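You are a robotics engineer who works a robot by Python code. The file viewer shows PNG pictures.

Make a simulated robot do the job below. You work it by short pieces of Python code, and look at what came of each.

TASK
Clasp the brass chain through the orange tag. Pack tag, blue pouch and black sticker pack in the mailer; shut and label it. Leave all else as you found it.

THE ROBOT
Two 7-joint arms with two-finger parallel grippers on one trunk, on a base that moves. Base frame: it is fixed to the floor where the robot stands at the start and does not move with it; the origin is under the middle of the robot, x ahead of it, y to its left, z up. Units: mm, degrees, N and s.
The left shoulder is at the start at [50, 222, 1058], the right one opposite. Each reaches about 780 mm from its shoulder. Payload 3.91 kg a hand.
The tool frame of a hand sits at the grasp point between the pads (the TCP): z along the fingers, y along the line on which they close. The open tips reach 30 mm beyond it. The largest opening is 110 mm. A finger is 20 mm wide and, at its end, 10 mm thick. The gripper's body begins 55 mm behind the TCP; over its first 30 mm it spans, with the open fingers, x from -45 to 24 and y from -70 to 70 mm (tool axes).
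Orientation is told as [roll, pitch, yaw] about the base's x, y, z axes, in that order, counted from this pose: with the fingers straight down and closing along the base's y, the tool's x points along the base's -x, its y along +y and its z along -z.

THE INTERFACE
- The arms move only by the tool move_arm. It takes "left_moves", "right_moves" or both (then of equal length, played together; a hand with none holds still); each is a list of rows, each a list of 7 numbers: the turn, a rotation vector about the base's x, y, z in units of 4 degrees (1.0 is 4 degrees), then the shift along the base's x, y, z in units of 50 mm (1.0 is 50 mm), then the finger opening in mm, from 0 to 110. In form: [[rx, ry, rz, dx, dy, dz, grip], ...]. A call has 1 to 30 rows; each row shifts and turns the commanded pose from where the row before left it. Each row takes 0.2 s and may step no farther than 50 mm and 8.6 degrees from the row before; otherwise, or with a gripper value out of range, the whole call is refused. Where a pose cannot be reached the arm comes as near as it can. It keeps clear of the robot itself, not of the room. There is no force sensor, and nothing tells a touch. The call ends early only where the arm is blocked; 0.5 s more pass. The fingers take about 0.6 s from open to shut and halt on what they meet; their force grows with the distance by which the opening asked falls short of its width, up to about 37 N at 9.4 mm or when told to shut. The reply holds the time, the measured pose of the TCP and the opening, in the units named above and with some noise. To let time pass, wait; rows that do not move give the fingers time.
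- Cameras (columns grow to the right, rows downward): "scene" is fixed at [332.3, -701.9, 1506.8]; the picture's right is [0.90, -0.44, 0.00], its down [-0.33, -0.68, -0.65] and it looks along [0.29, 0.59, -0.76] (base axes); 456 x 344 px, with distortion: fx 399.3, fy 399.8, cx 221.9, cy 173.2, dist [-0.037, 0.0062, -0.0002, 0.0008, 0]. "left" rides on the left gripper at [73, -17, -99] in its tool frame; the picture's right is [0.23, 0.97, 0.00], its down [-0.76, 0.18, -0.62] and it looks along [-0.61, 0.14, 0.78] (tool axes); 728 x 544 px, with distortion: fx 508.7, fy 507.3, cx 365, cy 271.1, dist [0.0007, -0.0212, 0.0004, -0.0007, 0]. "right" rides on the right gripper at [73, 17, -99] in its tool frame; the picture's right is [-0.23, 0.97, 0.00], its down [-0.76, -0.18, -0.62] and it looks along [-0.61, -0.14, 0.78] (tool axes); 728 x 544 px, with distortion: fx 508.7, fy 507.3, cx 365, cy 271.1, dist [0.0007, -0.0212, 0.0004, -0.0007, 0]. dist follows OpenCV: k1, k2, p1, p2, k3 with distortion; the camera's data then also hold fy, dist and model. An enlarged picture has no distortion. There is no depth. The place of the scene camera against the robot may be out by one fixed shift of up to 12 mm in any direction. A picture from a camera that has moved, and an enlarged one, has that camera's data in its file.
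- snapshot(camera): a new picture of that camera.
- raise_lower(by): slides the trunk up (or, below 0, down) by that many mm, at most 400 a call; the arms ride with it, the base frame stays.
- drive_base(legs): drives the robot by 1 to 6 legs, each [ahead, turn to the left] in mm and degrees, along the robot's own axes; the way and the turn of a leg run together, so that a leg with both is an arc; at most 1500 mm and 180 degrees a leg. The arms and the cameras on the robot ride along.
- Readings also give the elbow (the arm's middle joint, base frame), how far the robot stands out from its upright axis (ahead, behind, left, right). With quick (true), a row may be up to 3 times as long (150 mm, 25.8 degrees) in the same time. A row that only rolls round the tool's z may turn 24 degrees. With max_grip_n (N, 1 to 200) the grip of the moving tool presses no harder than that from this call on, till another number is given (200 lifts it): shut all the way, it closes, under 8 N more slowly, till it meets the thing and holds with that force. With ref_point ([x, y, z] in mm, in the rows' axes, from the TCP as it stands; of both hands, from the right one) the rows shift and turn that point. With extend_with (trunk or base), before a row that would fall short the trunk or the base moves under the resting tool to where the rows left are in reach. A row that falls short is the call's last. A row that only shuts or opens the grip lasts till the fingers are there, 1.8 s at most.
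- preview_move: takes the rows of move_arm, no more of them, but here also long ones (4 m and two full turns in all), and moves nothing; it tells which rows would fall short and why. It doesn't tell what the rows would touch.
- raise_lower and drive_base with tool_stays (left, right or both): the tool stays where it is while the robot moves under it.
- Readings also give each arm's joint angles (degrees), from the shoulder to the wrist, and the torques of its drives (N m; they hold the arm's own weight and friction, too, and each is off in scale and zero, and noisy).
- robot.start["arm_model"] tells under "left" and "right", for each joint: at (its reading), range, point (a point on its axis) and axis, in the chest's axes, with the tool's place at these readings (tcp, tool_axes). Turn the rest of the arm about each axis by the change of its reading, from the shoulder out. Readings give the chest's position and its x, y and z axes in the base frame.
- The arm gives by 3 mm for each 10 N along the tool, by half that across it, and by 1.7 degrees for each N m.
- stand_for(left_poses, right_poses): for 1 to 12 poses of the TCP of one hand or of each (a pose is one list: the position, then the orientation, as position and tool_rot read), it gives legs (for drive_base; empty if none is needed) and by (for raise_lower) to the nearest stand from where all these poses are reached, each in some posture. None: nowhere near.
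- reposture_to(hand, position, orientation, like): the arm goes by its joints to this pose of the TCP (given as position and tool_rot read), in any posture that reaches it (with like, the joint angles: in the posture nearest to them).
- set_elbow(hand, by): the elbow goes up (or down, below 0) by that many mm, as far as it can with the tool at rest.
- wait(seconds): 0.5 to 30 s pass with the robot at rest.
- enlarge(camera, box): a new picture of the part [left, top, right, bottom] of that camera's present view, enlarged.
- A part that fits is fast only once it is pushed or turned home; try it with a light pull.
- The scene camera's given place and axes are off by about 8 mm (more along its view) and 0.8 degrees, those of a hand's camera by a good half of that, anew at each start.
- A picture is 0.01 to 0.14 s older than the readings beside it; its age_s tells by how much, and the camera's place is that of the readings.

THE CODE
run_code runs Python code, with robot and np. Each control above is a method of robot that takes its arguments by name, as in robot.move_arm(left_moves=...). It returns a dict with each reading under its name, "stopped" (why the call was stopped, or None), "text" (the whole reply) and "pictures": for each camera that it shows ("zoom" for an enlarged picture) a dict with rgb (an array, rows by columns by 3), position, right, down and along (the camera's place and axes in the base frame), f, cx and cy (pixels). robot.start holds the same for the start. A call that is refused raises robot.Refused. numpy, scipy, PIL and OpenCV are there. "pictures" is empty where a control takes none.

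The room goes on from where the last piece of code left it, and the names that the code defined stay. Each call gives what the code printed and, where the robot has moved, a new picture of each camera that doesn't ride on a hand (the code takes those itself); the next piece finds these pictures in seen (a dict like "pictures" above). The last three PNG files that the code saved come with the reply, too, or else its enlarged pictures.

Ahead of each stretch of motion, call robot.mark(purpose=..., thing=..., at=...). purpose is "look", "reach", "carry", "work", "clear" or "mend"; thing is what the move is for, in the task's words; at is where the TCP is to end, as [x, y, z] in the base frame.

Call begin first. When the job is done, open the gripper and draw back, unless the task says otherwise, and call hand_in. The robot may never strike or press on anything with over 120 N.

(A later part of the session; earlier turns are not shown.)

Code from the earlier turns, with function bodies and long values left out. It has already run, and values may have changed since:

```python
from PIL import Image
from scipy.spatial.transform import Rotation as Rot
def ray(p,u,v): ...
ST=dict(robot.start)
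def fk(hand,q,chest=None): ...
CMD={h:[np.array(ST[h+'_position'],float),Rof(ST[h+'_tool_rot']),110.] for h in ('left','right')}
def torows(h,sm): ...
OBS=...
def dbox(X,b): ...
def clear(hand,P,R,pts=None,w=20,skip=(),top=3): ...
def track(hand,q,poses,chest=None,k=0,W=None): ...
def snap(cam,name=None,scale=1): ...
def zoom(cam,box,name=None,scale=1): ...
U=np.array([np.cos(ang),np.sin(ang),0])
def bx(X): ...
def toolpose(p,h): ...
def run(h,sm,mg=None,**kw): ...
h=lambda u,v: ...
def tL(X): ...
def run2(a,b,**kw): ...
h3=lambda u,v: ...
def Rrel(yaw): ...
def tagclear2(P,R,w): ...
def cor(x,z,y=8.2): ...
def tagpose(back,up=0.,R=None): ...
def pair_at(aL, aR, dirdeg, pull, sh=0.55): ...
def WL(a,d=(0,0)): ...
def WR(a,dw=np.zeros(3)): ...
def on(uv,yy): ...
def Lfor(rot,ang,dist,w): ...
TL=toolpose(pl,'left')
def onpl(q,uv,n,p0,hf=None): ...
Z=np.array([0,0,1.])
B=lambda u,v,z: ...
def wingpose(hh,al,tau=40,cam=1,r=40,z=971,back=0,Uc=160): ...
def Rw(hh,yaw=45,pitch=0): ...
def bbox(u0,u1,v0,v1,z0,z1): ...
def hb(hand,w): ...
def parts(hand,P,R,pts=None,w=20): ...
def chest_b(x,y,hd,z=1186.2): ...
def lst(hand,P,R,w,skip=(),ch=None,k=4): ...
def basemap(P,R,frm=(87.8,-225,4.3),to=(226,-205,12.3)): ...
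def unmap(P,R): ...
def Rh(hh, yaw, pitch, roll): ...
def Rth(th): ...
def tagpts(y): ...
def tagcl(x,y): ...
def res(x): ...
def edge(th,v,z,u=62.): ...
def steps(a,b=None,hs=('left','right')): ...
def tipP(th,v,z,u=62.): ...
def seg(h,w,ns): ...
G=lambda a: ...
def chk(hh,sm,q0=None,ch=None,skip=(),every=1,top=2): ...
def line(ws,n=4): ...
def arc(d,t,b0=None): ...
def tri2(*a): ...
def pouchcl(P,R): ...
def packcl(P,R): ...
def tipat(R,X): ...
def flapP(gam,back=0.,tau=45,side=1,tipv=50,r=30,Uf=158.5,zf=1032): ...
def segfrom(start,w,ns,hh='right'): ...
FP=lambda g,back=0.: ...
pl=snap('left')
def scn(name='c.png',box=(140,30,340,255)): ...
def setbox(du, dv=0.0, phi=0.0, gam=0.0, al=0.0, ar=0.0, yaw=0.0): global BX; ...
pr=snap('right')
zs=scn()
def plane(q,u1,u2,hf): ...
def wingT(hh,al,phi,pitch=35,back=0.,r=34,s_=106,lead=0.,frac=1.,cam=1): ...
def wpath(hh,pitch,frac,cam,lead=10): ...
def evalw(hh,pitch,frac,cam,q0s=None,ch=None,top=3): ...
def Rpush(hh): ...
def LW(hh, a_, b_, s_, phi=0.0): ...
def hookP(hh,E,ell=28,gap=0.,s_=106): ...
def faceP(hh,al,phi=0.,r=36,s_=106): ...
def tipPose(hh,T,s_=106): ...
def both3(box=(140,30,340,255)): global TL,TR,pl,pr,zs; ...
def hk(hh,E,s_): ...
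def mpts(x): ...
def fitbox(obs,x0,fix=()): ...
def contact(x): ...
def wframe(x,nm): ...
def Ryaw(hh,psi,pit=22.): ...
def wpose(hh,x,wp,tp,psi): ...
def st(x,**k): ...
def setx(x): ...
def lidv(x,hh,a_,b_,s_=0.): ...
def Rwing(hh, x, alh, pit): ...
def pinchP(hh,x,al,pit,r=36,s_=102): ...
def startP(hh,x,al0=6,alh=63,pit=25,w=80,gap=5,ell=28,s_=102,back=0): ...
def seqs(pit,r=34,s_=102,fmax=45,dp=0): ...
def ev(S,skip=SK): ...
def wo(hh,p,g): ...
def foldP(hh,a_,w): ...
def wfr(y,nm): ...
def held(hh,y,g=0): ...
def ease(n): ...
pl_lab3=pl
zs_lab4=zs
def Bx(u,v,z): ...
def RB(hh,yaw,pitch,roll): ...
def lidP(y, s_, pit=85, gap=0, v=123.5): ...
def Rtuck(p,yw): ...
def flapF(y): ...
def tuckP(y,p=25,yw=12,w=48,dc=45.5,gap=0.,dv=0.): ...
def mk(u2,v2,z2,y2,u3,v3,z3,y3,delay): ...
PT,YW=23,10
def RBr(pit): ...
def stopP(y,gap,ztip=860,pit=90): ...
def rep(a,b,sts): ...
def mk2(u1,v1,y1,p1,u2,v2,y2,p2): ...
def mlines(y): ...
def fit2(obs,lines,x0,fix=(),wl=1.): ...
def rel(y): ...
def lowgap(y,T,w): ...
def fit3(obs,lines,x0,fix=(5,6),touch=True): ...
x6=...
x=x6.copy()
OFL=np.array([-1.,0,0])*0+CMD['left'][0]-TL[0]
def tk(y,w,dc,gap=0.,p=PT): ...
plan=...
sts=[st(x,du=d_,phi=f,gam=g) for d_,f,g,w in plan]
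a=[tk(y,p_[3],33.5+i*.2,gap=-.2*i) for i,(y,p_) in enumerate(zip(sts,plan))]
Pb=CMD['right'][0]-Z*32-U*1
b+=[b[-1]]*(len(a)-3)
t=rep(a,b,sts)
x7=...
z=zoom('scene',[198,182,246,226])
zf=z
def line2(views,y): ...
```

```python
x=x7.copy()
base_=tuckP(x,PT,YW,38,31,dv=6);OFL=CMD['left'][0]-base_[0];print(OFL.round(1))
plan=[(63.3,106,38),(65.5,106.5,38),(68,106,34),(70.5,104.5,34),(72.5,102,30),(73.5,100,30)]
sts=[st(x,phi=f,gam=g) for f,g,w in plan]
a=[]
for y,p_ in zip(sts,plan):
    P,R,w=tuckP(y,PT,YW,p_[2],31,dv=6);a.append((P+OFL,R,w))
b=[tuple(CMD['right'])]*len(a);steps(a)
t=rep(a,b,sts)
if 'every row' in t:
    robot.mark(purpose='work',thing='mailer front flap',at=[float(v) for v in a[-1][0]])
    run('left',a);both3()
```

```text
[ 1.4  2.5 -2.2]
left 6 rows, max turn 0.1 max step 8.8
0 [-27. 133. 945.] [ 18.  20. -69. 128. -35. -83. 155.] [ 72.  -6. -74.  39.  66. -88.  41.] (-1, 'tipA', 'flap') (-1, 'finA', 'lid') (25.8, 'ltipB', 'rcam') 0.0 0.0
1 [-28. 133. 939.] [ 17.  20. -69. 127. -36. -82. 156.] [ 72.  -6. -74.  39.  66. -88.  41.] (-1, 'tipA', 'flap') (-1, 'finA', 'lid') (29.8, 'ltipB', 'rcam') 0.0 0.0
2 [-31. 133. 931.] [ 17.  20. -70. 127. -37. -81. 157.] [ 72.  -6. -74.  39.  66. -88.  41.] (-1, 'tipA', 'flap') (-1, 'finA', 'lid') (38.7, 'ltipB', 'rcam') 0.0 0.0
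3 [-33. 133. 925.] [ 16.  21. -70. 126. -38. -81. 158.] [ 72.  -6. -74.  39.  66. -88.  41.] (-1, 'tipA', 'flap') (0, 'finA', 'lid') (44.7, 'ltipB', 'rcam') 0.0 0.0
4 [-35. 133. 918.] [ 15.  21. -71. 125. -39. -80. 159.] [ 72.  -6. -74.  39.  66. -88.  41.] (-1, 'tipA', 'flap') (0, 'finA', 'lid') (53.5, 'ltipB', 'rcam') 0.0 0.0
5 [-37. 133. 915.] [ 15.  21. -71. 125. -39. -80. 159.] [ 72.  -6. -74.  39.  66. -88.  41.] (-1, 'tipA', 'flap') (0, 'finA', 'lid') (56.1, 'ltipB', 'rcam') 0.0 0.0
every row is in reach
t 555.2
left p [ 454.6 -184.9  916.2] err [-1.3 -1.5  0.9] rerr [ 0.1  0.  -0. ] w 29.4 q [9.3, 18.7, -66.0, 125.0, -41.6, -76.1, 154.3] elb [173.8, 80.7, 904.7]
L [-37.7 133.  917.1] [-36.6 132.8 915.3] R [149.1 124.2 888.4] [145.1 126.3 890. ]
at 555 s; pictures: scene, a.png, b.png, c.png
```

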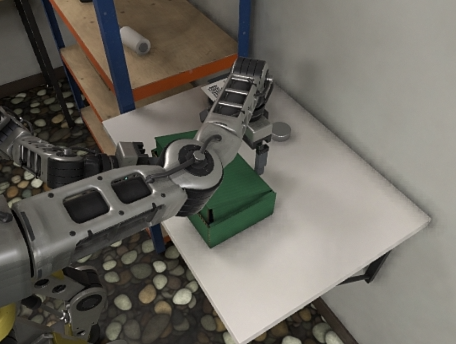

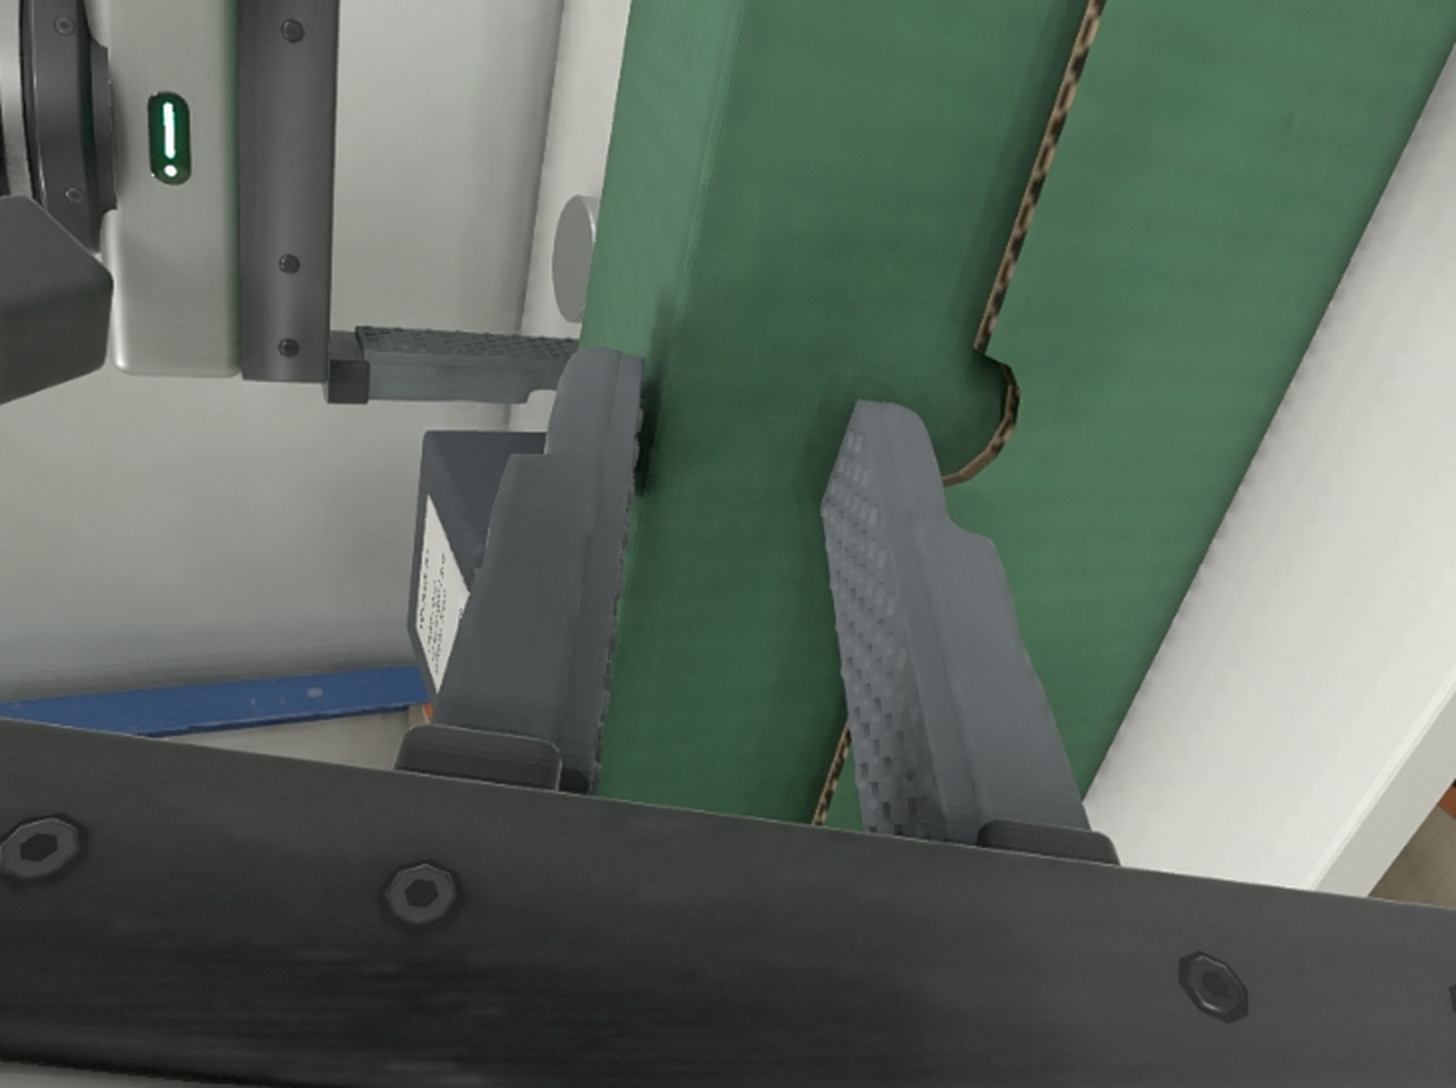

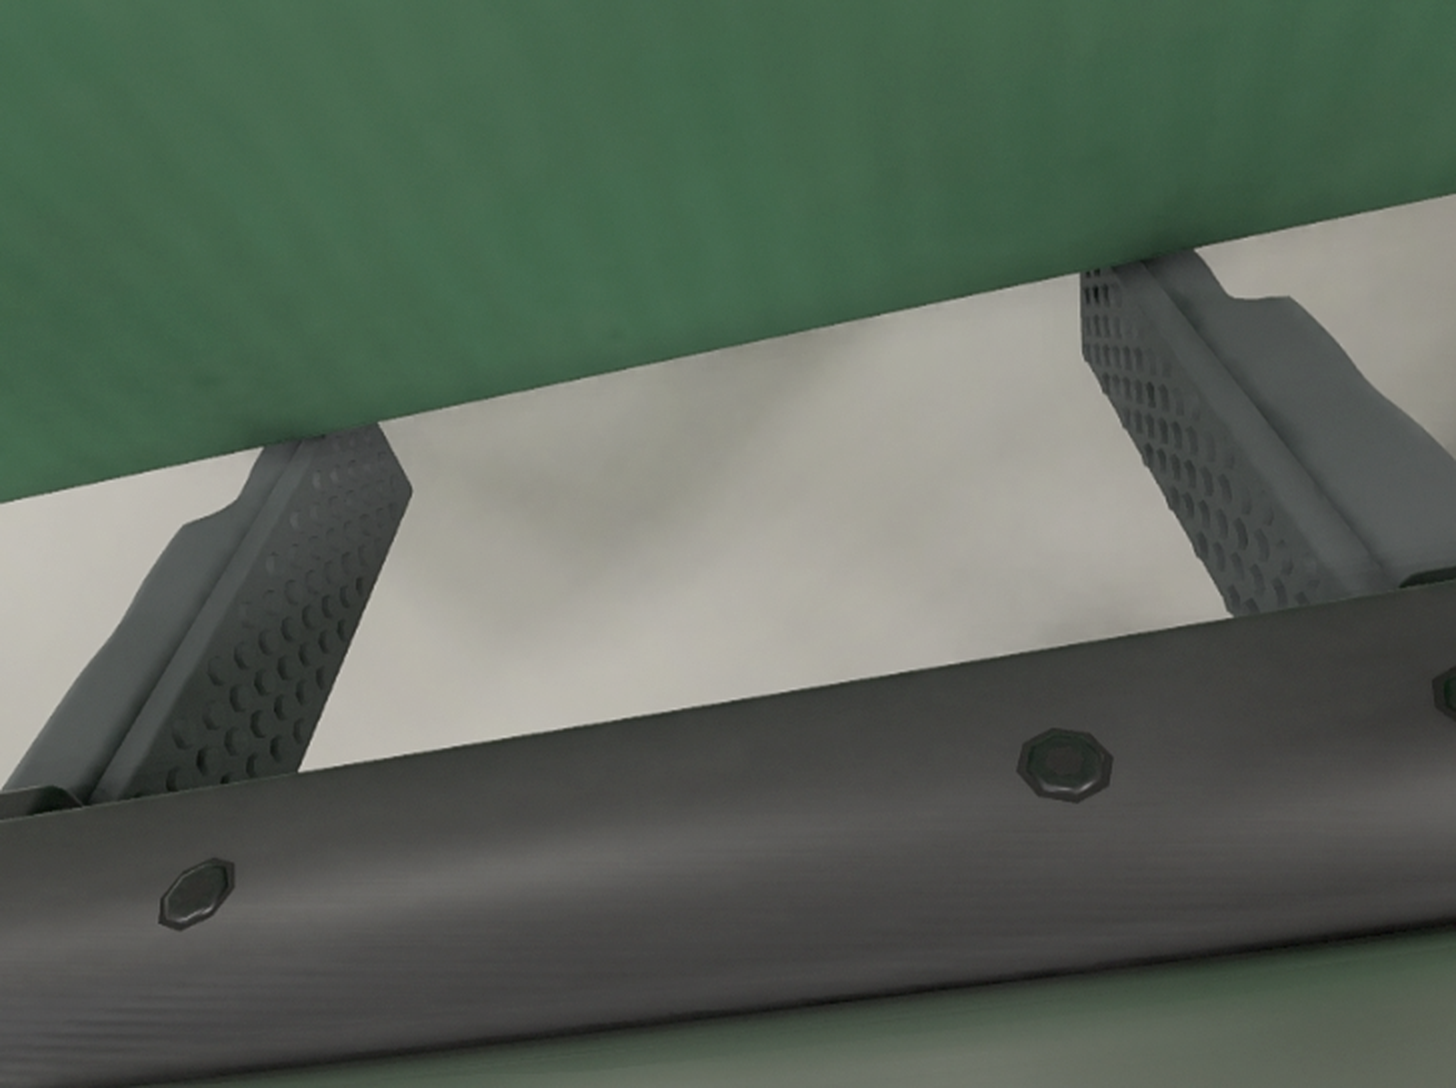

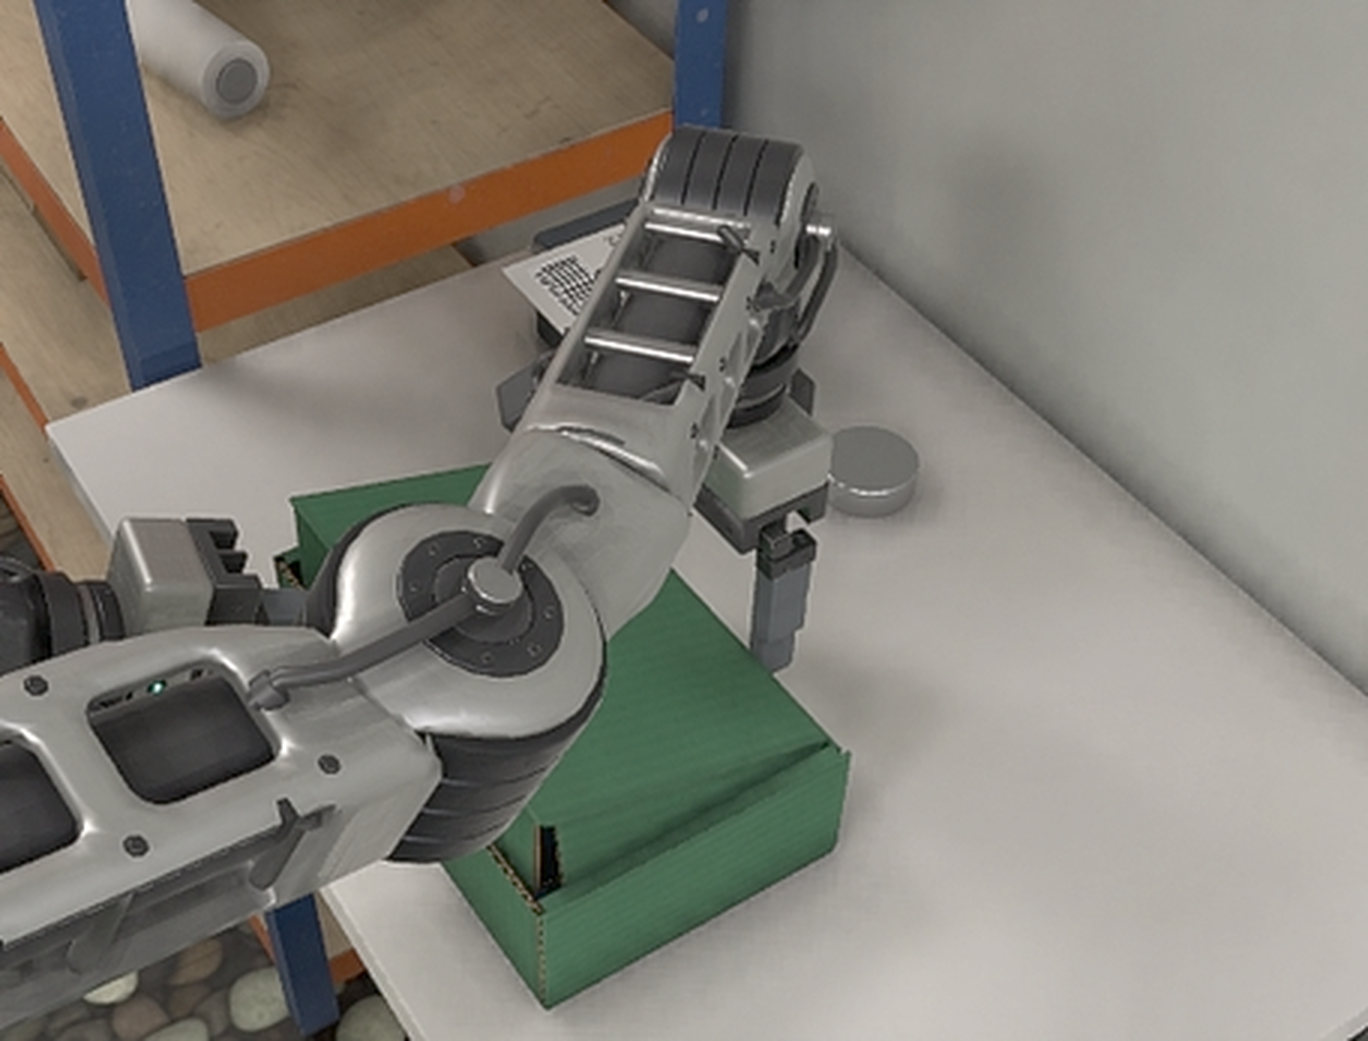

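```python
x8=fit3([(zs,h3,dict(FR=(539,912),FRb=(546,1009),BR=(849,754),BRb=(835,850),fL=(293,498),fR=(537,822),FL=(275,558)))],
 [(pl,h,dict(crease=[(738,0),(676,325)],ftop=[(1105,5),(826,822)],fbot=[(1456,50),(1085,800)])),(pr,h,dict(hinge=[(0,503),(1456,193)]))],st(x,phi=73,gam=100))
LC={}
for nm,u1,u2 in (('nr',(1055,72),(570,340)),('nl',(1321,161),(502,267)),('fr',(884,157),(744,273)),('fl',(1080,213),(671,207))):
    r_=tri2((pl_lab3,h(*u1)),(zs_lab4,h3(*u2)));LC[nm]=r_[0] if isinstance(r_,tuple) else r_;print(nm,r_,bx(LC[nm]).round(1))
print(OBS['disp'],OBS['label'])
```

```text
du dv yaw phi gam aL aR [-19.5  -3.5   1.1  73.7 101.7  89.   89. ] gap,d [-0.  27.2]
{'FR': 1.5, 'FRb': 1.4, 'BR': 1.6, 'BRb': 1.8, 'fL': 2.2, 'fR': 2.3, 'FL': 0.1} [('crease', -0.2), ('crease', -0.0), ('ftop', -0.1), ('ftop', 0.4), ('fbot', -0.8), ('fbot', -1.0), ('hinge', 0.9), ('hinge', 1.0)]
nr (array([655.7,  13.1, 876.3]), [1.0, 1.0]) [182.2 307.7 876.3]
nl (array([649.2,  89.7, 875.6]), [1.1, 1.1]) [183.6 384.6 875.6]
fr (array([769.5,  25.1, 876.7]), [0.2, 0.2]) [296.7 307.9 876.7]
fl (array([761.8, 100.4, 876.1]), [0.1, 0.1]) [296.7 383.6 876.1]
(array([739.5,  63. , 837. ]), array([[ 1. , -0.1,  0. ],
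       [ 0.1,  1. ,  0. ],
       [ 0. ,  0. ,  1. ]]), array([54.5, 59.5, 38. ])) (array([709. ,  58.5, 875. ]), array([[ 1. , -0.1,  0. ],
       [ 0.1,  1. ,  0. ],
       [ 0. ,  0. ,  1. ]]), array([57., 38.,  2.]))
at 555 s; pictures: none, as the robot has not moved
```

```python
x=x8.copy();setx(x)
def Rlab(p,yw,byaw=0.):
    R=Rot.from_euler('z',byaw,degrees=True).as_matrix()@Rh('left',0,p,90);return Rot.from_rotvec(R[:,1]*np.radians(yw)).as_matrix()@R
print(np.abs(Rlab(23,10,x[2])-Rtuck(23,10)).max())
RG=Rlab(5,8);GT=B(203,346,876.1)   # fingertips' middle on the label
PG=GT-RG[:,2]*30;Ppre=PG-RG[:,2]*36
wl=[(B(-57,142,921),Rlab(21,10,1),34),(B(-50,275,914),Rlab(14,10),34),(B(35,358,890),Rlab(7,9),30),(Ppre,RG,26)]
a=seg('left',wl,[2,4,4,4])
def topP(y,u,dz=0.,pit=90,v=123.5):
    setx(y);R=RBr(pit);zt=875+(159-u)*np.tan(np.radians(90-y[3]))+1.5+dz
    return Bx(u,v,zt)-R@np.array([10,0,30.]),R
P1,R1=topP(x,46,9);Pe,Re=topP(st(x,phi=90),42,-2.5)
b=[tuple(CMD['right'])]+seg('right',[(CMD['right'][0]+Z*30+U*2,RBr(91),100),(B(100,124,945),RBr(90),100),(P1+Z*4+U*6,R1,100),(topP(x,44,-3)[0],R1,100),(Pe,Re,100)],[2,2,3,2,4])
sts=[x]*9+[st(x,phi=f,gam=g) for f,g in((74,98),(78,96),(83,93),(88,91),(90,90))]
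print(len(a),len(b));steps(a,b);t=rep(a,b,sts)
```

```text
0.0
14 14
left 14 rows, max turn 1.9 max step 35.9
right 14 rows, max turn 0.5 max step 27.5
0 [-43. 136. 917.] [  9.  20. -66. 126. -43. -76. 155.] [ 72.  -6. -74.  39.  66. -88.  41.] (2, 'tipB', 'lid') (0, 'finA', 'lid') (56.8, 'ltipB', 'rcam') 0.0 0.0
1 [-52. 144. 920.] [  7.  22. -67. 128. -45. -76. 156.] [ 73.  -6. -74.  40.  66. -89.  41.] (7, 'tipB', 'flap') (0, 'tipA', 'back') (68.1, 'ltipB', 'rcam') 0.0 0.0
2 [-56. 167. 920.] [  6.  27. -67. 131. -47. -73. 158.] [ 74.  -5. -73.  43.  67. -91.  43.] (10, 'tipB', 'flap') (7, 'tipA', 'lid') (79.7, 'ltipB', 'rcam') 0.0 0.0
3 [-54. 203. 918.] [  4.  36. -65. 133. -47. -69. 163.] [ 74.  -1. -73.  52.  67. -94.  48.] (8, 'tipB', 'flap') (17, 'tipA', 'lid') (82.8, 'lfing', 'rcam') 0.0 0.0
4 [-52. 238. 916.] [  2.  44. -62. 135. -49. -65. 170.] [ 73.   3. -73.  64.  68. -97.  54.] (7, 'tipA', 'front') (21, 'tipA', 'lid') (96.0, 'lfing', 'rcam') 0.0 0.0
5 [-46. 272. 913.] [-12.  46. -46. 134. -51. -52. 170.] [ 72.   6. -72.  73.  68. -99.  59.] (14, 'tipA', 'front') (21, 'tipA', 'lid') (103.6, 'ltipB', 'rfing') 0.0 0.0
6 [-28. 297. 908.] [-17.  44. -35. 131. -52. -43. 171.] [  71.    8.  -72.   80.   68. -100.   64.] (38, 'tipA', 'sideL') (17, 'tipA', 'lid') (91.4, 'lcam', 'rcam') 0.0 0.0
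7 [ -5. 319. 901.] [-19.  42. -27. 126. -52. -34. 172.] [  70.   10.  -72.   85.   68. -101.   67.] (41, 'body', 'table') (12, 'tipA', 'lid') (91.6, 'lcam', 'rcam') 0.0 0.0
8 [ 18. 342. 895.] [-20.  38. -20. 121. -53. -26. 172.] [  69.   10.  -73.   86.   68. -101.   68.] (33, 'body', 'table') (4, 'tipA', 'lid') (106.4, 'lcam', 'rcam') 0.0 0.0
9 [ 43. 355. 890.] [-17.  35. -17. 116. -53. -20. 172.] [  68.   11.  -73.   87.   67. -100.   68.] (26, 'body', 'table') (-1, 'tipA', 'lid') (95.3, 'lcam', 'rfing') 0.0 0.0
10 [ 70. 357. 887.] [-11.  34. -19. 111. -52. -19. 172.] [ 67.  11. -74.  87.  66. -99.  68.] (23, 'body', 'table') (-1, 'tipA', 'lid') (79.9, 'lcam', 'rfing') 0.0 0.0
11 [ 98. 356. 885.] [ -5.  33. -20. 105. -51. -18. 172.] [ 66.  11. -75.  86.  66. -98.  68.] (20, 'body', 'table') (-1, 'tipA', 'lid') (69.9, 'lcam', 'rfing') 0.0 0.0
12 [125. 356. 883.] [  0.  31. -22. 100. -51. -17. 171.] [ 65.  11. -75.  86.  65. -97.  68.] (18, 'body', 'table') (-1, 'tipA', 'lid') (67.6, 'lcam', 'rfing') 0.0 0.0
13 [138. 355. 882.] [  2.  30. -22.  97. -51. -16. 172.] [ 65.  11. -75.  86.  65. -97.  68.] (16, 'body', 'table') (0, 'tipA', 'lid') (67.3, 'lcam', 'rfing') 0.0 0.0
every row is in reach
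at 555 s; pictures: scene
```

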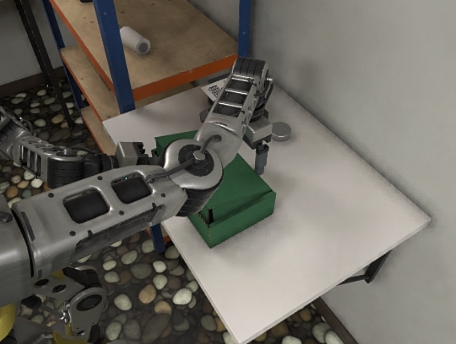

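```python
setx(x)
wl=[(B(-60,143,922),Rlab(21,10,1),34),(B(-57,280,915),Rlab(14,10),34),(B(35,360,890),Rlab(7,9),30),(Ppre,RG,26)]
a=seg('left',wl,[2,4,4,4]);steps(a)
x90=st(x,phi=90,gam=90);setx(x90)
RP=Rlab(10,8,x[2]);PP=Bx(42,123.5,893)-RP[:,2]*30
later=segfrom(a[-1],[(PG,RG,4),(PG-U*30+Z*25,RG,4),(B(90,260,925),Rlab(8,8),4),(PP+Z*15,RP,4),(PP,RP,4),(PP-U*50+Z*6,RP,16)],[2,2,4,5,2,3],'left')
qs=track('left',np.array(ST['left_joint angles']),a+later)
for i,((P,R,g),q) in enumerate(zip(a+later,qs)):
    if i%2: continue
    setx(x if i<9 else x90);f=fk('left',q);o=parts('left',P,R,f[2],g)
    print(i,bx(P).round(),q.round(),f[2][3].round(),clear('left',P,R,f[2],g,('label',),1),min((round(float(dbox(o[n][0],bb).min()-o[n][1])),n,m_) for n in('fore','elbow','upper','wrist') for m_,bb in OBS.items()),round(np.linalg.norm(f[0]-P),1))
setx(x);print(robot.preview_move(left_moves=torows('left',(a+later)[::2]))['text'])
```

```text
left 14 rows, max turn 1.9 max step 36.9
0 [-44. 136. 917.] [  8.  20. -66. 126. -43. -76. 155.] [166.  86. 907.] [(2, 'tipB', 'lid')] (130, 'wrist', 'flap') 0.0
2 [-59. 169. 921.] [  5.  28. -67. 131. -47. -74. 158.] [146. 123. 918.] [(13, 'tipB', 'flap')] (146, 'wrist', 'flap') 0.0
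4 [-58. 242. 917.] [  1.  46. -63. 136. -50. -65. 171.] [121. 199. 968.] [(13, 'tipA', 'front')] (148, 'wrist', 'flap') 0.0
6 [-33. 301. 908.] [-20.  45. -34. 132. -53. -42. 172.] [ 50. 196. 977.] [(42, 'tipA', 'sideL')] (130, 'wrist', 'table') 0.0
8 [ 17. 344. 895.] [-21.  38. -19. 121. -52. -25. 172.] [ 43. 171. 958.] [(33, 'body', 'table')] (85, 'wrist', 'table') 0.0
10 [ 70. 358. 887.] [-11.  34. -18. 111. -52. -19. 172.] [ 80. 159. 940.] [(23, 'body', 'table')] (58, 'wrist', 'table') 0.0
12 [125. 356. 883.] [  0.  31. -21. 100. -51. -17. 171.] [130. 145. 929.] [(18, 'body', 'table')] (50, 'wrist', 'table') 0.0
14 [148. 354. 881.] [  4.  29. -22.  95. -51. -15. 171.] [151. 138. 926.] [(16, 'body', 'table')] (48, 'wrist', 'table') 0.0
16 [162. 350. 888.] [  8.  29. -25.  93. -48. -17. 170.] [166. 142. 930.] [(22, 'body', 'table')] (55, 'wrist', 'table') 0.0
18 [132. 332. 908.] [  6.  34. -29. 103. -43. -25. 167.] [153. 159. 939.] [(41, 'cam', 'lid')] (73, 'wrist', 'front') 0.0
20 [104. 284. 919.] [  5.  32. -35. 111. -40. -36. 161.] [152. 148. 932.] [(21, 'house', 'sideL')] (44, 'wrist', 'front') 0.0
22 [ 69. 231. 923.] [  3.  25. -40. 116. -44. -44. 156.] [144. 117. 916.] [(-2, 'body', 'sideL')] (42, 'wrist', 'front') 0.0
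24 [ 27. 174. 917.] [ -1.  17. -47. 117. -54. -50. 155.] [127.  71. 899.] [(8, 'body', 'front')] (71, 'wrist', 'front') 0.0
26 [ -7. 128. 910.] [ -4.  10. -52. 114. -63. -53. 155.] [112.  33. 892.] [(14, 'finA', 'lid')] (99, 'wrist', 'front') 0.0
28 [-18. 124. 900.] [ -5.  10. -53. 113. -66. -53. 158.] [104.  32. 893.] [(3, 'finA', 'lid')] (105, 'wrist', 'front') 0.0
30 [-51. 124. 903.] [-10.  11. -56. 117. -71. -55. 159.] [ 80.  36. 896.] [(4, 'tipA', 'front')] (136, 'wrist', 'table') 0.0
left hand would fall short: row 14 (row 14: the arm would meet the robot's body; short by 19.0 mm and 0.0 degrees; the last pose is in reach with the trunk moved by -50.0 mm; with extend_with the robot looks for a place from which the rows are in reach)
at 555 s; pictures: scene
```

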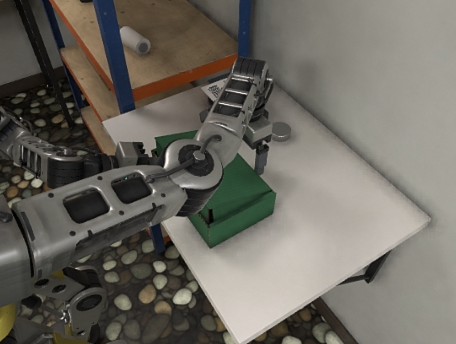

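```python
t=robot.preview_move(left_moves=torows('left',a),right_moves=torows('right',b))['text'];print(t)
if 'every row' in t:
    robot.mark(purpose='work',thing='mailer lid',at=[float(v) for v in b[-1][0]])
    tq0=np.array(ST['right_joint torques'])
    run2(a,b);print(ST['right_joint torques']);both3()
```

```text
every row is in reach
t 558.5
left p [607.   54.5 881.5] err [ 0.3 -1.3 -0.3] rerr [0.1 0.  0.1] w 25.6 q [0.0, 22.9, -14.3, 97.0, -35.5, -11.0, 148.4] elb [133.5, 110.5, 912.3]
right p [ 526.1 -187.7  902.7] err [ 2.6  0.6 -1.3] rerr [-0.   0.   0.2] w 99.7 q [66.2, 11.2, -76.9, 85.6, 66.1, -95.7, 67.8] elb [433.6, -460.4, 1073.8]
[10.77, -0.26, 3.85, 1.72, 0.17, -0.34, 0.11]
L [138.  354.4 884.4] [137.9 355.2 881.8] R [ 32.1 120.7 903.6] [ 30. 121. 904.]
at 558 s; pictures: scene, a.png, b.png, c.png
```

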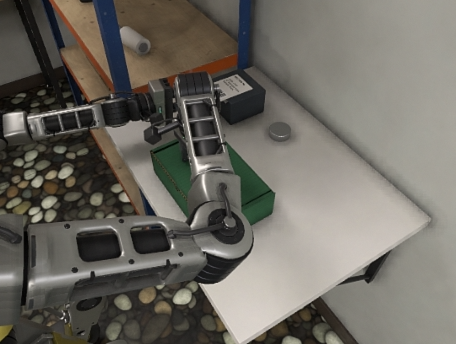

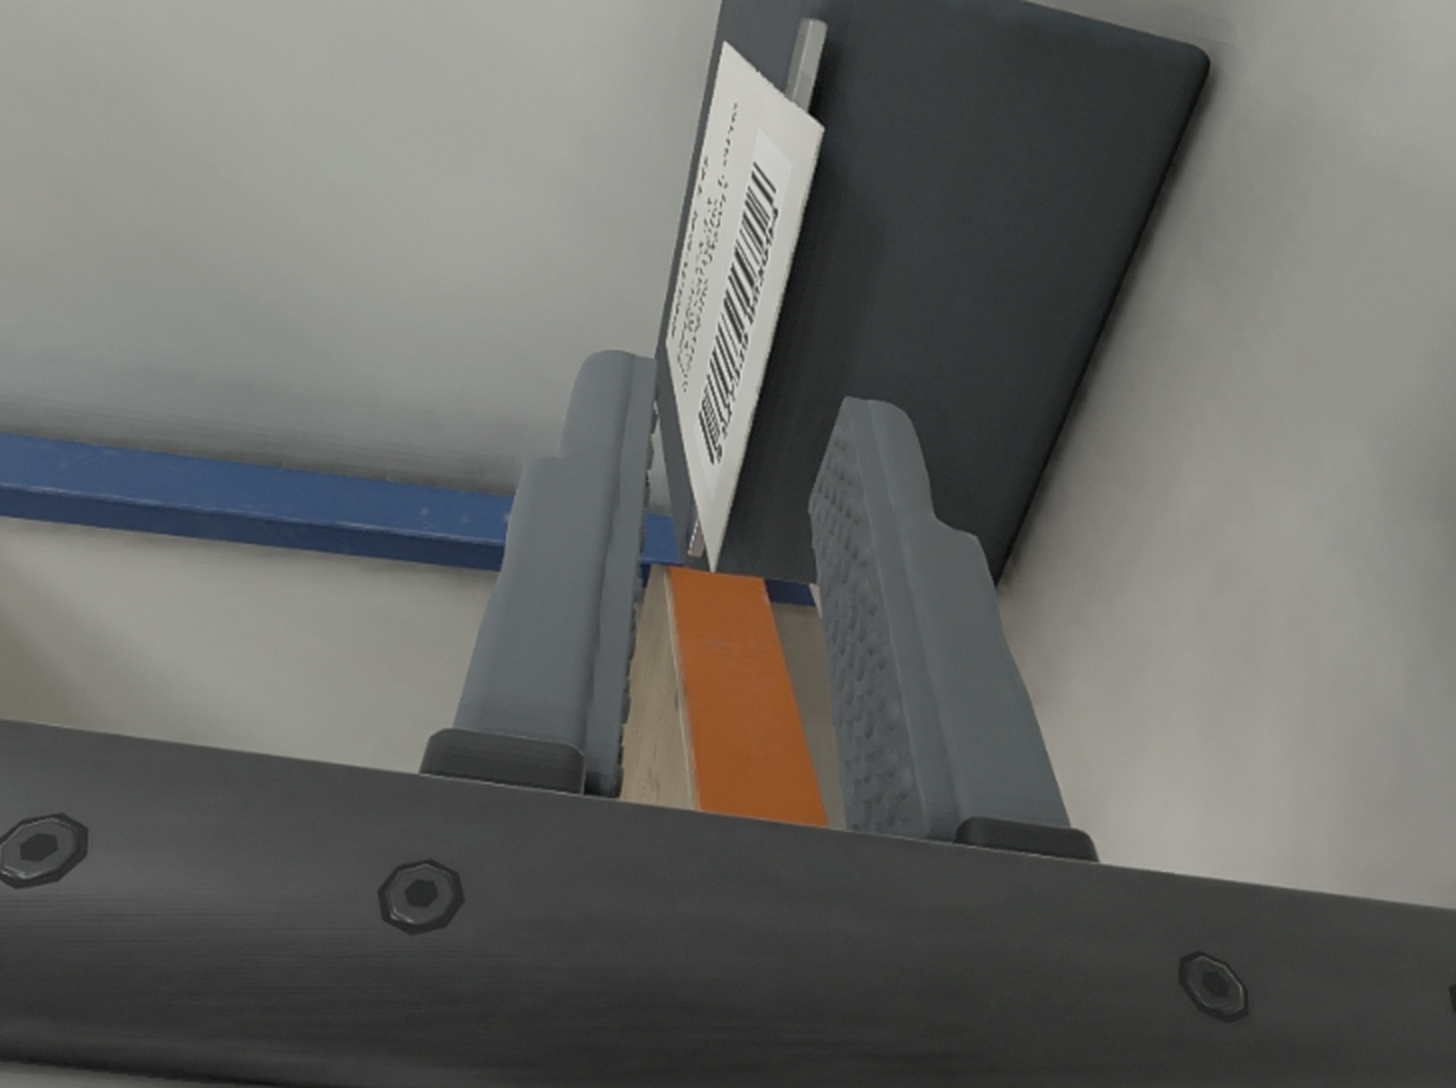

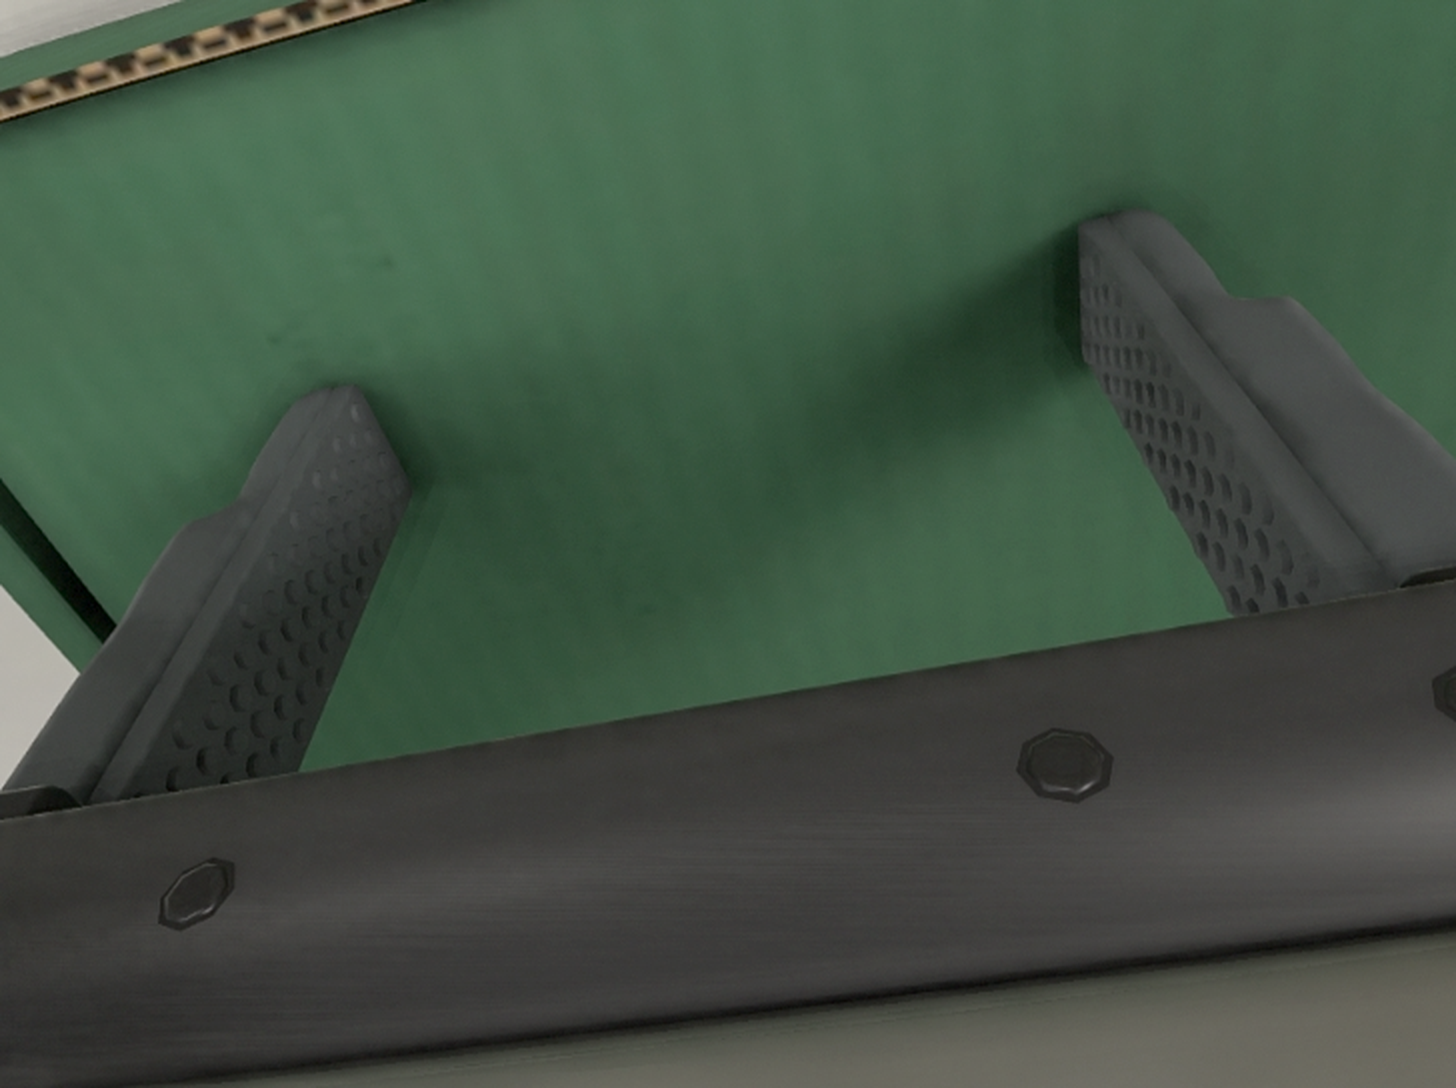

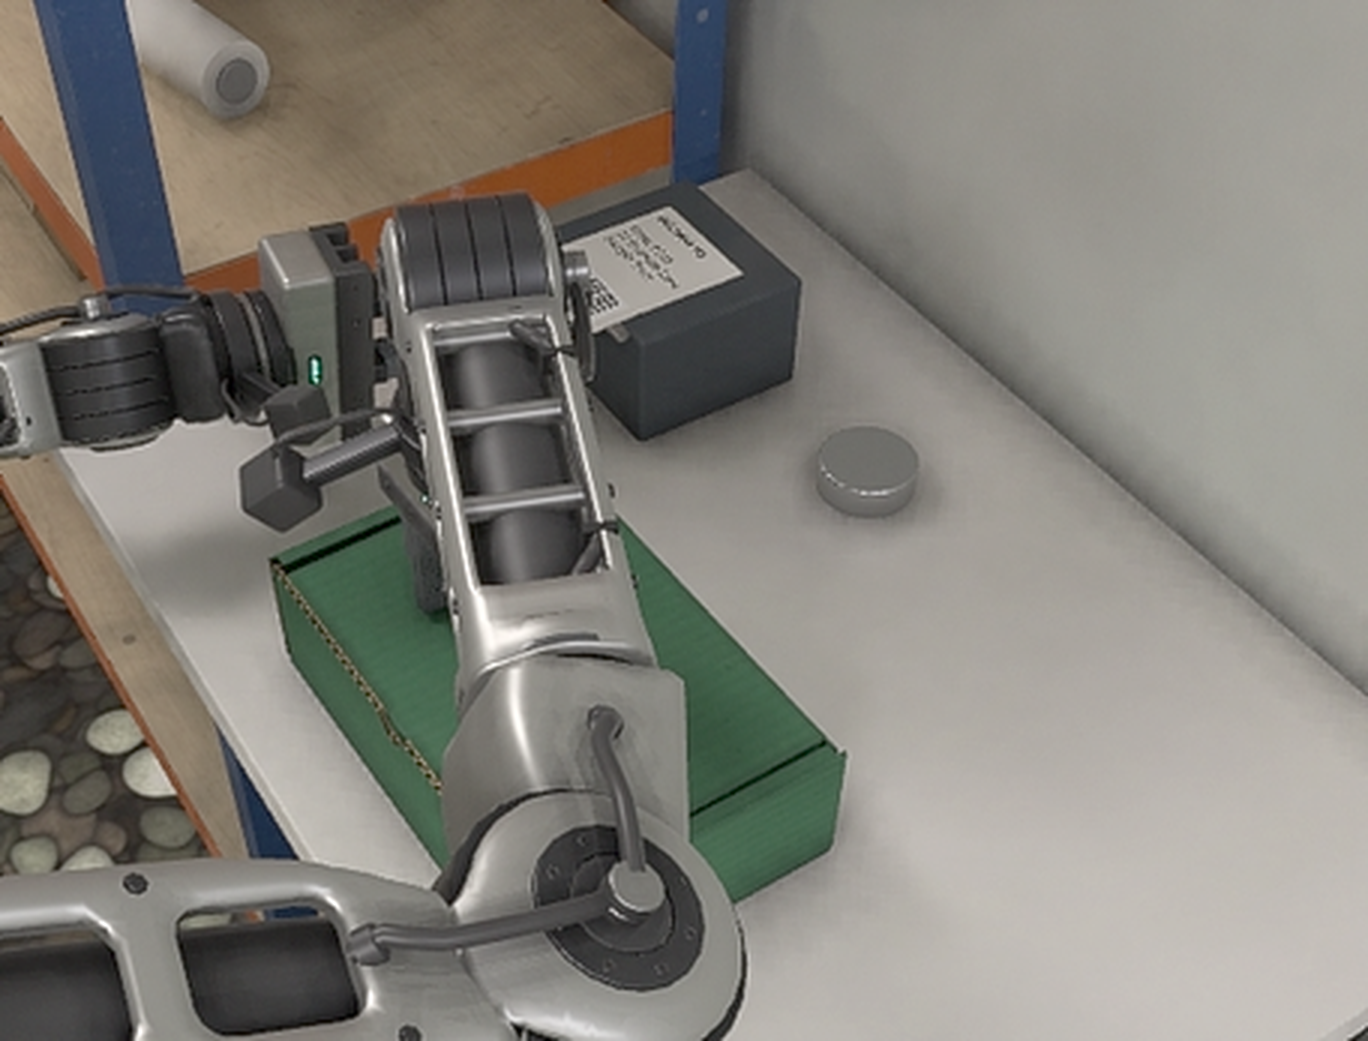

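```python
z=zoom('scene',[175,132,215,168]);Image.fromarray(G(z['rgb'])).resize((z['rgb'].shape[1]*3,z['rgb'].shape[0]*3),Image.LANCZOS).save('a.png');zf=z
z=zoom('left',[300,0,460,300]);Image.fromarray(G(z['rgb'])).resize((z['rgb'].shape[1]*2,z['rgb'].shape[0]*2),Image.LANCZOS).save('b.png')
pl_lab5=pl
for nm,u1,u2,u3 in (('nr',(824,126),(570,340),(1055,72)),('nl',(714,572),(502,267),(1321,161)),('fr',(725,42),(744,273),(884,157)),('fl',(666,342),(671,207),(1080,213))):
    r_=tri2((pl,h(*u1)),(zs_lab4,h3(*u2)),(pl_lab3,h(*u3)));LC[nm]=r_[0];print(nm,r_[1],bx(r_[0]).round(1),tL(r_[0]).round(1))
for uv in((655,358),(848,398),(810,500)):
    for yy_ in(-12.8,12.8): print(uv,yy_,tL(onpl(pl,uv,TL[1][:,2],TL[0]+TL[1][:,2]*30,h)).round(1));break
```

```text
nr [0.5, 0.7, 1.2] [182.2 307.8 876.5] [40.   3.9 50.9]
nl [0.6, 0.8, 1.4] [183.2 384.2 876.2] [-35.9   4.5  41.2]
fr [0.8, 0.2, 0.6] [296.7 308.1 877.1] [ 23.7  -6.3 163.7]
fl [1.1, 0.4, 0.8] [296.1 383.3 877. ] [-50.7  -5.8 152.6]
(655, 358) -12.8 [  9.8 -14.2  30. ]
(848, 398) -12.8 [ 9.5 14.  30. ]
(810, 500) -12.8 [-9.3 13.6 30. ]
at 558 s; pictures: a.png, b.png
```

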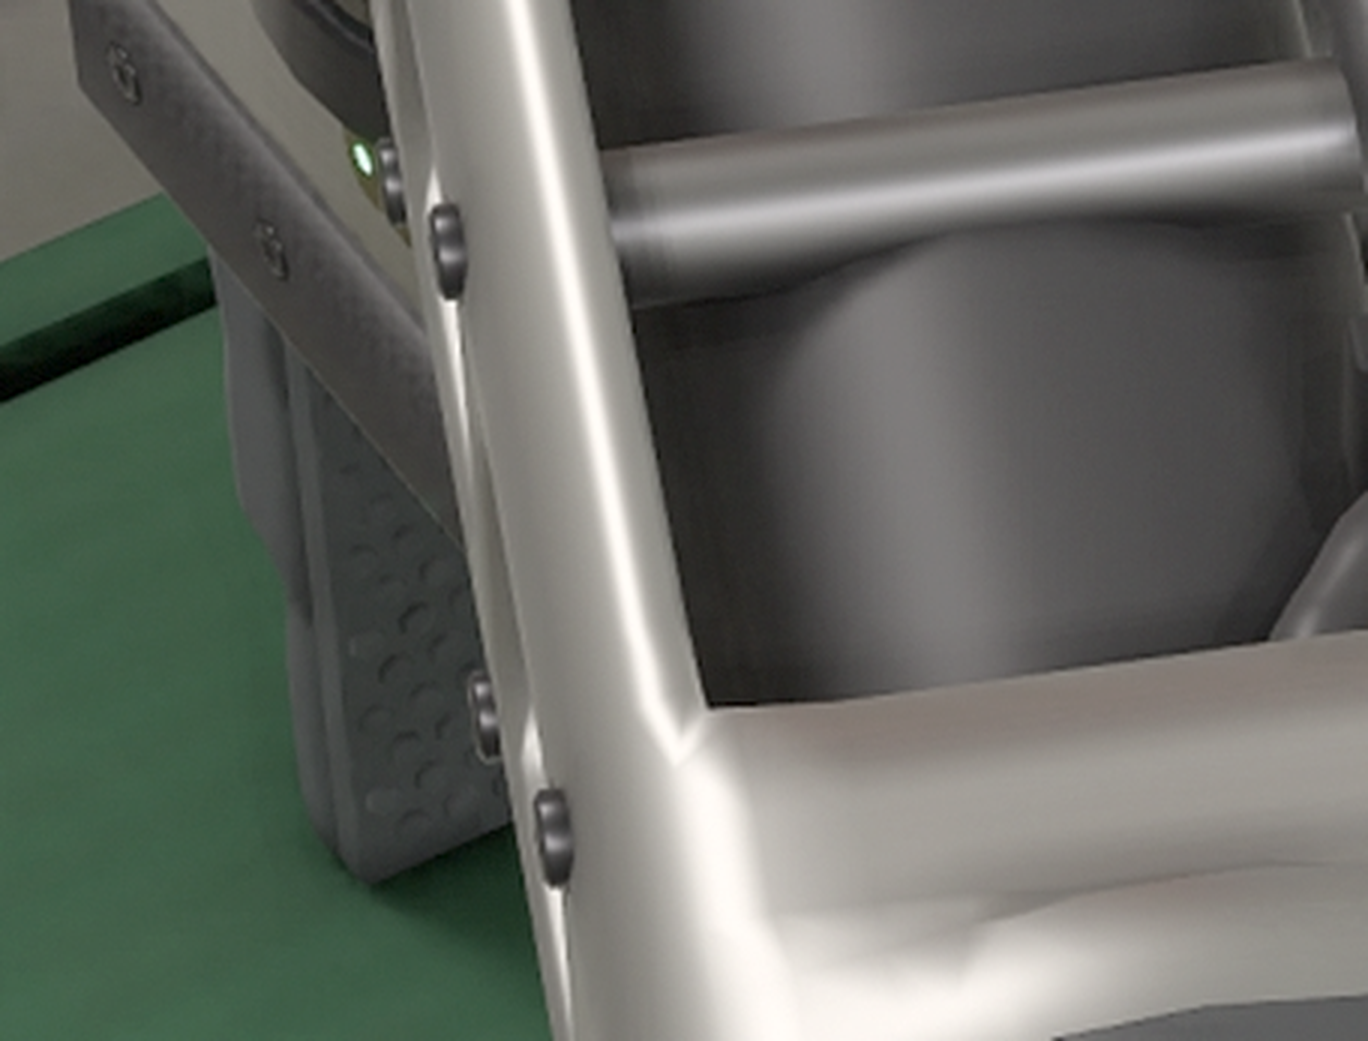

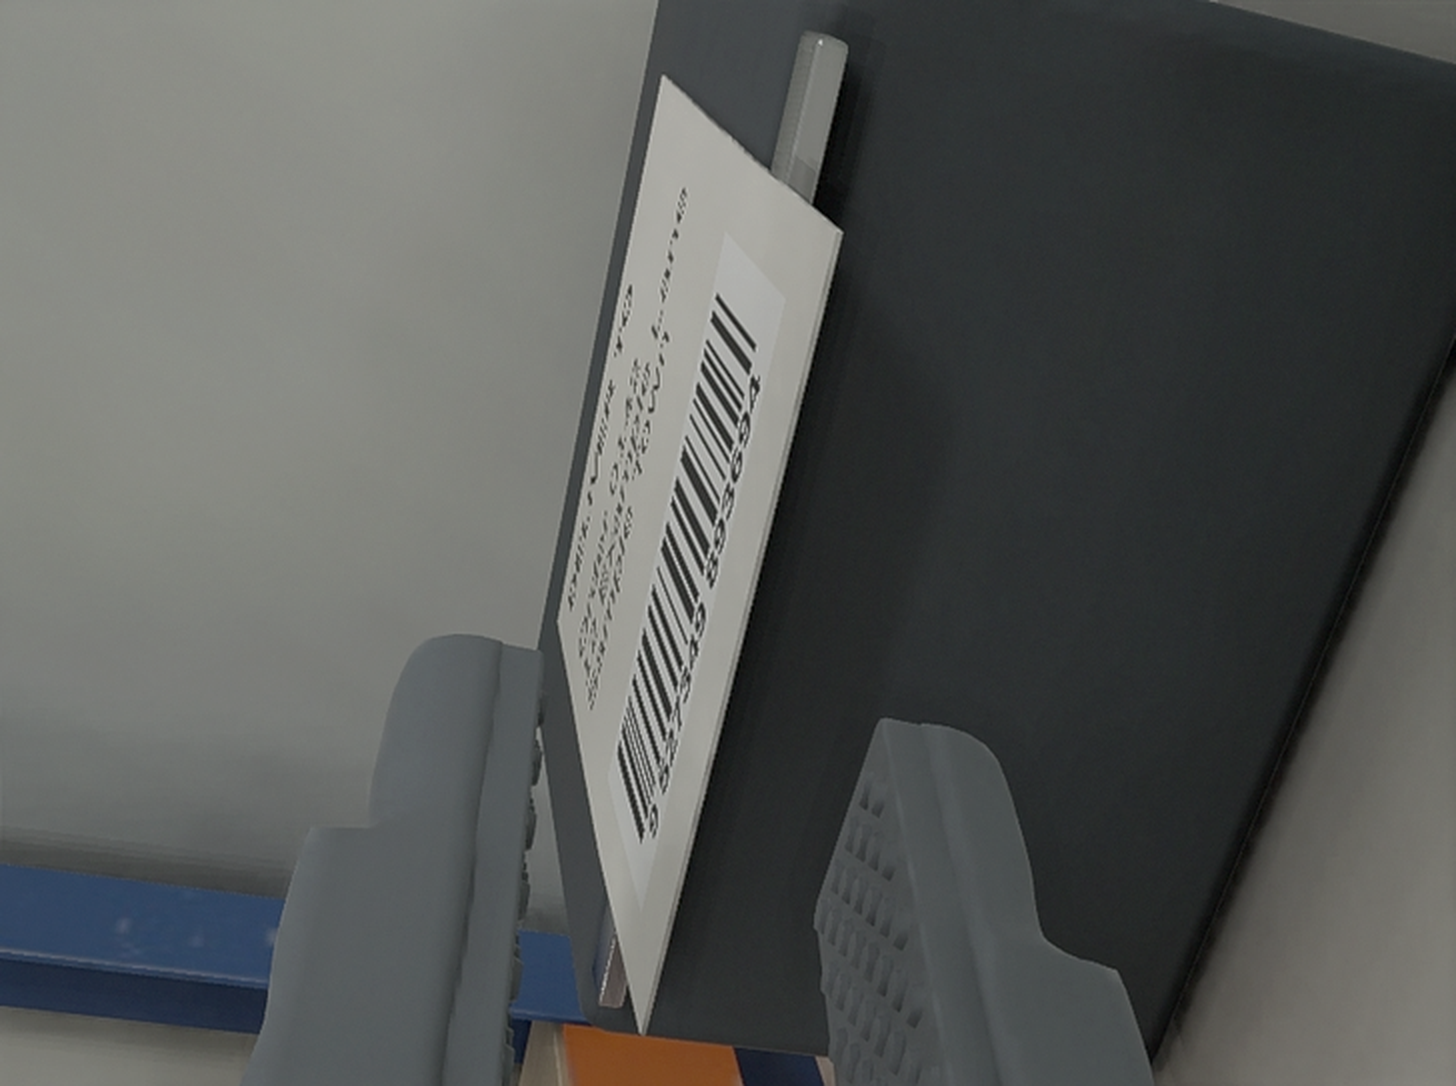

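```python
OFL=np.array([0,0,-2.])
x=st(x,phi=90,gam=90,du=-20.5);setx(x)
mid=(LC['nr']+LC['nl'])/2;dirL=(LC['fr']+LC['fl'])/2-mid;dirL/=np.linalg.norm(dirL)
RG=Rlab(2,8);GT=mid+dirL*21-Z*.3;PG=GT-RG[:,2]*30+OFL
a=seg('left',[(PG,RG,16)],[4]);a=[(p,R,g) for (p,R,_),g in zip(a,(26,22,18,14))]
Ph,Rhv=topP(x,100,48)
b=seg('right',[(CMD['right'][0]+Z*22+U*4,Rhv,90),(Ph,Rhv,30)],[1,3]);steps(a,b)
t=rep(a,b,[x]*4)
if 'every row' in t:
    robot.mark(purpose='reach',thing='label',at=[float(v) for v in PG])
    run2(a,b,max_grip_n=200)
    pl=snap('left');TL=toolpose(pl,'left');print([tL(LC[k]).round(1) for k in LC])
    both3()
```

```text
left 4 rows, max turn 1.0 max step 12.4
right 4 rows, max turn 0.0 max step 26.7
0 [145. 354. 881.] [  1.  22. -14.  95. -36.  -9. 148.] [ 68.  11. -76.  86.  67. -97.  68.] (11, 'tipA', 'label') (12, 'tipA', 'lid') (71.6, 'lcam', 'rfing') 0.0 0.0
1 [157. 353. 878.] [  3.  19. -13.  91. -38.  -7. 148.] [ 70.  10. -75.  81.  69. -98.  65.] (7, 'tipA', 'label') (30, 'tipA', 'lid') (79.7, 'lcam', 'rfing') 0.0 0.0
2 [169. 351. 876.] [  5.  16. -11.  88. -40.  -4. 147.] [ 73.   7. -74.  75.  69. -98.  61.] (6, 'finA', 'label') (42, 'tipA', 'lid') (91.7, 'lcam', 'rfing') 0.0 0.0
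3 [174. 350. 875.] [  6.  15. -10.  86. -41.  -3. 147.] [ 74.   6. -73.  71.  70. -98.  59.] (4, 'tipB', 'label') (48, 'tipA', 'lid') (98.0, 'lcam', 'rfing') 0.0 0.0
every row is in reach
t 559.9
left p [646.1  54.  875.7] err [ 2.9 -0.4  0.5] rerr [ 0.1 -0.2 -0.2] w 13.9 q [5.8, 15.0, -9.9, 86.1, -39.6, -2.2, 145.6] elb [167.2, 77.6, 902.1]
right p [ 580.4 -181.5  953.6] err [ 0.4 -0.2 -0.9] rerr [ 0.1 -0.1  0.2] w 29.9 q [73.3, 6.1, -73.0, 71.3, 69.2, -98.4, 58.4] elb [445.7, -435.0, 1108.8]
[array([41.8, -0.1, 12.7]), array([-34. ,   0.4,   2.9]), array([ 25.3,  -4.1, 125.9]), array([-49.1,  -3.9, 114.7])]
L [175.5 350.9 876.8] [174.  350.1 875.2] R [ 89.  122.  954.3] [ 87.  122.1 954.5]
at 560 s; pictures: scene, a.png, b.png, c.png
```

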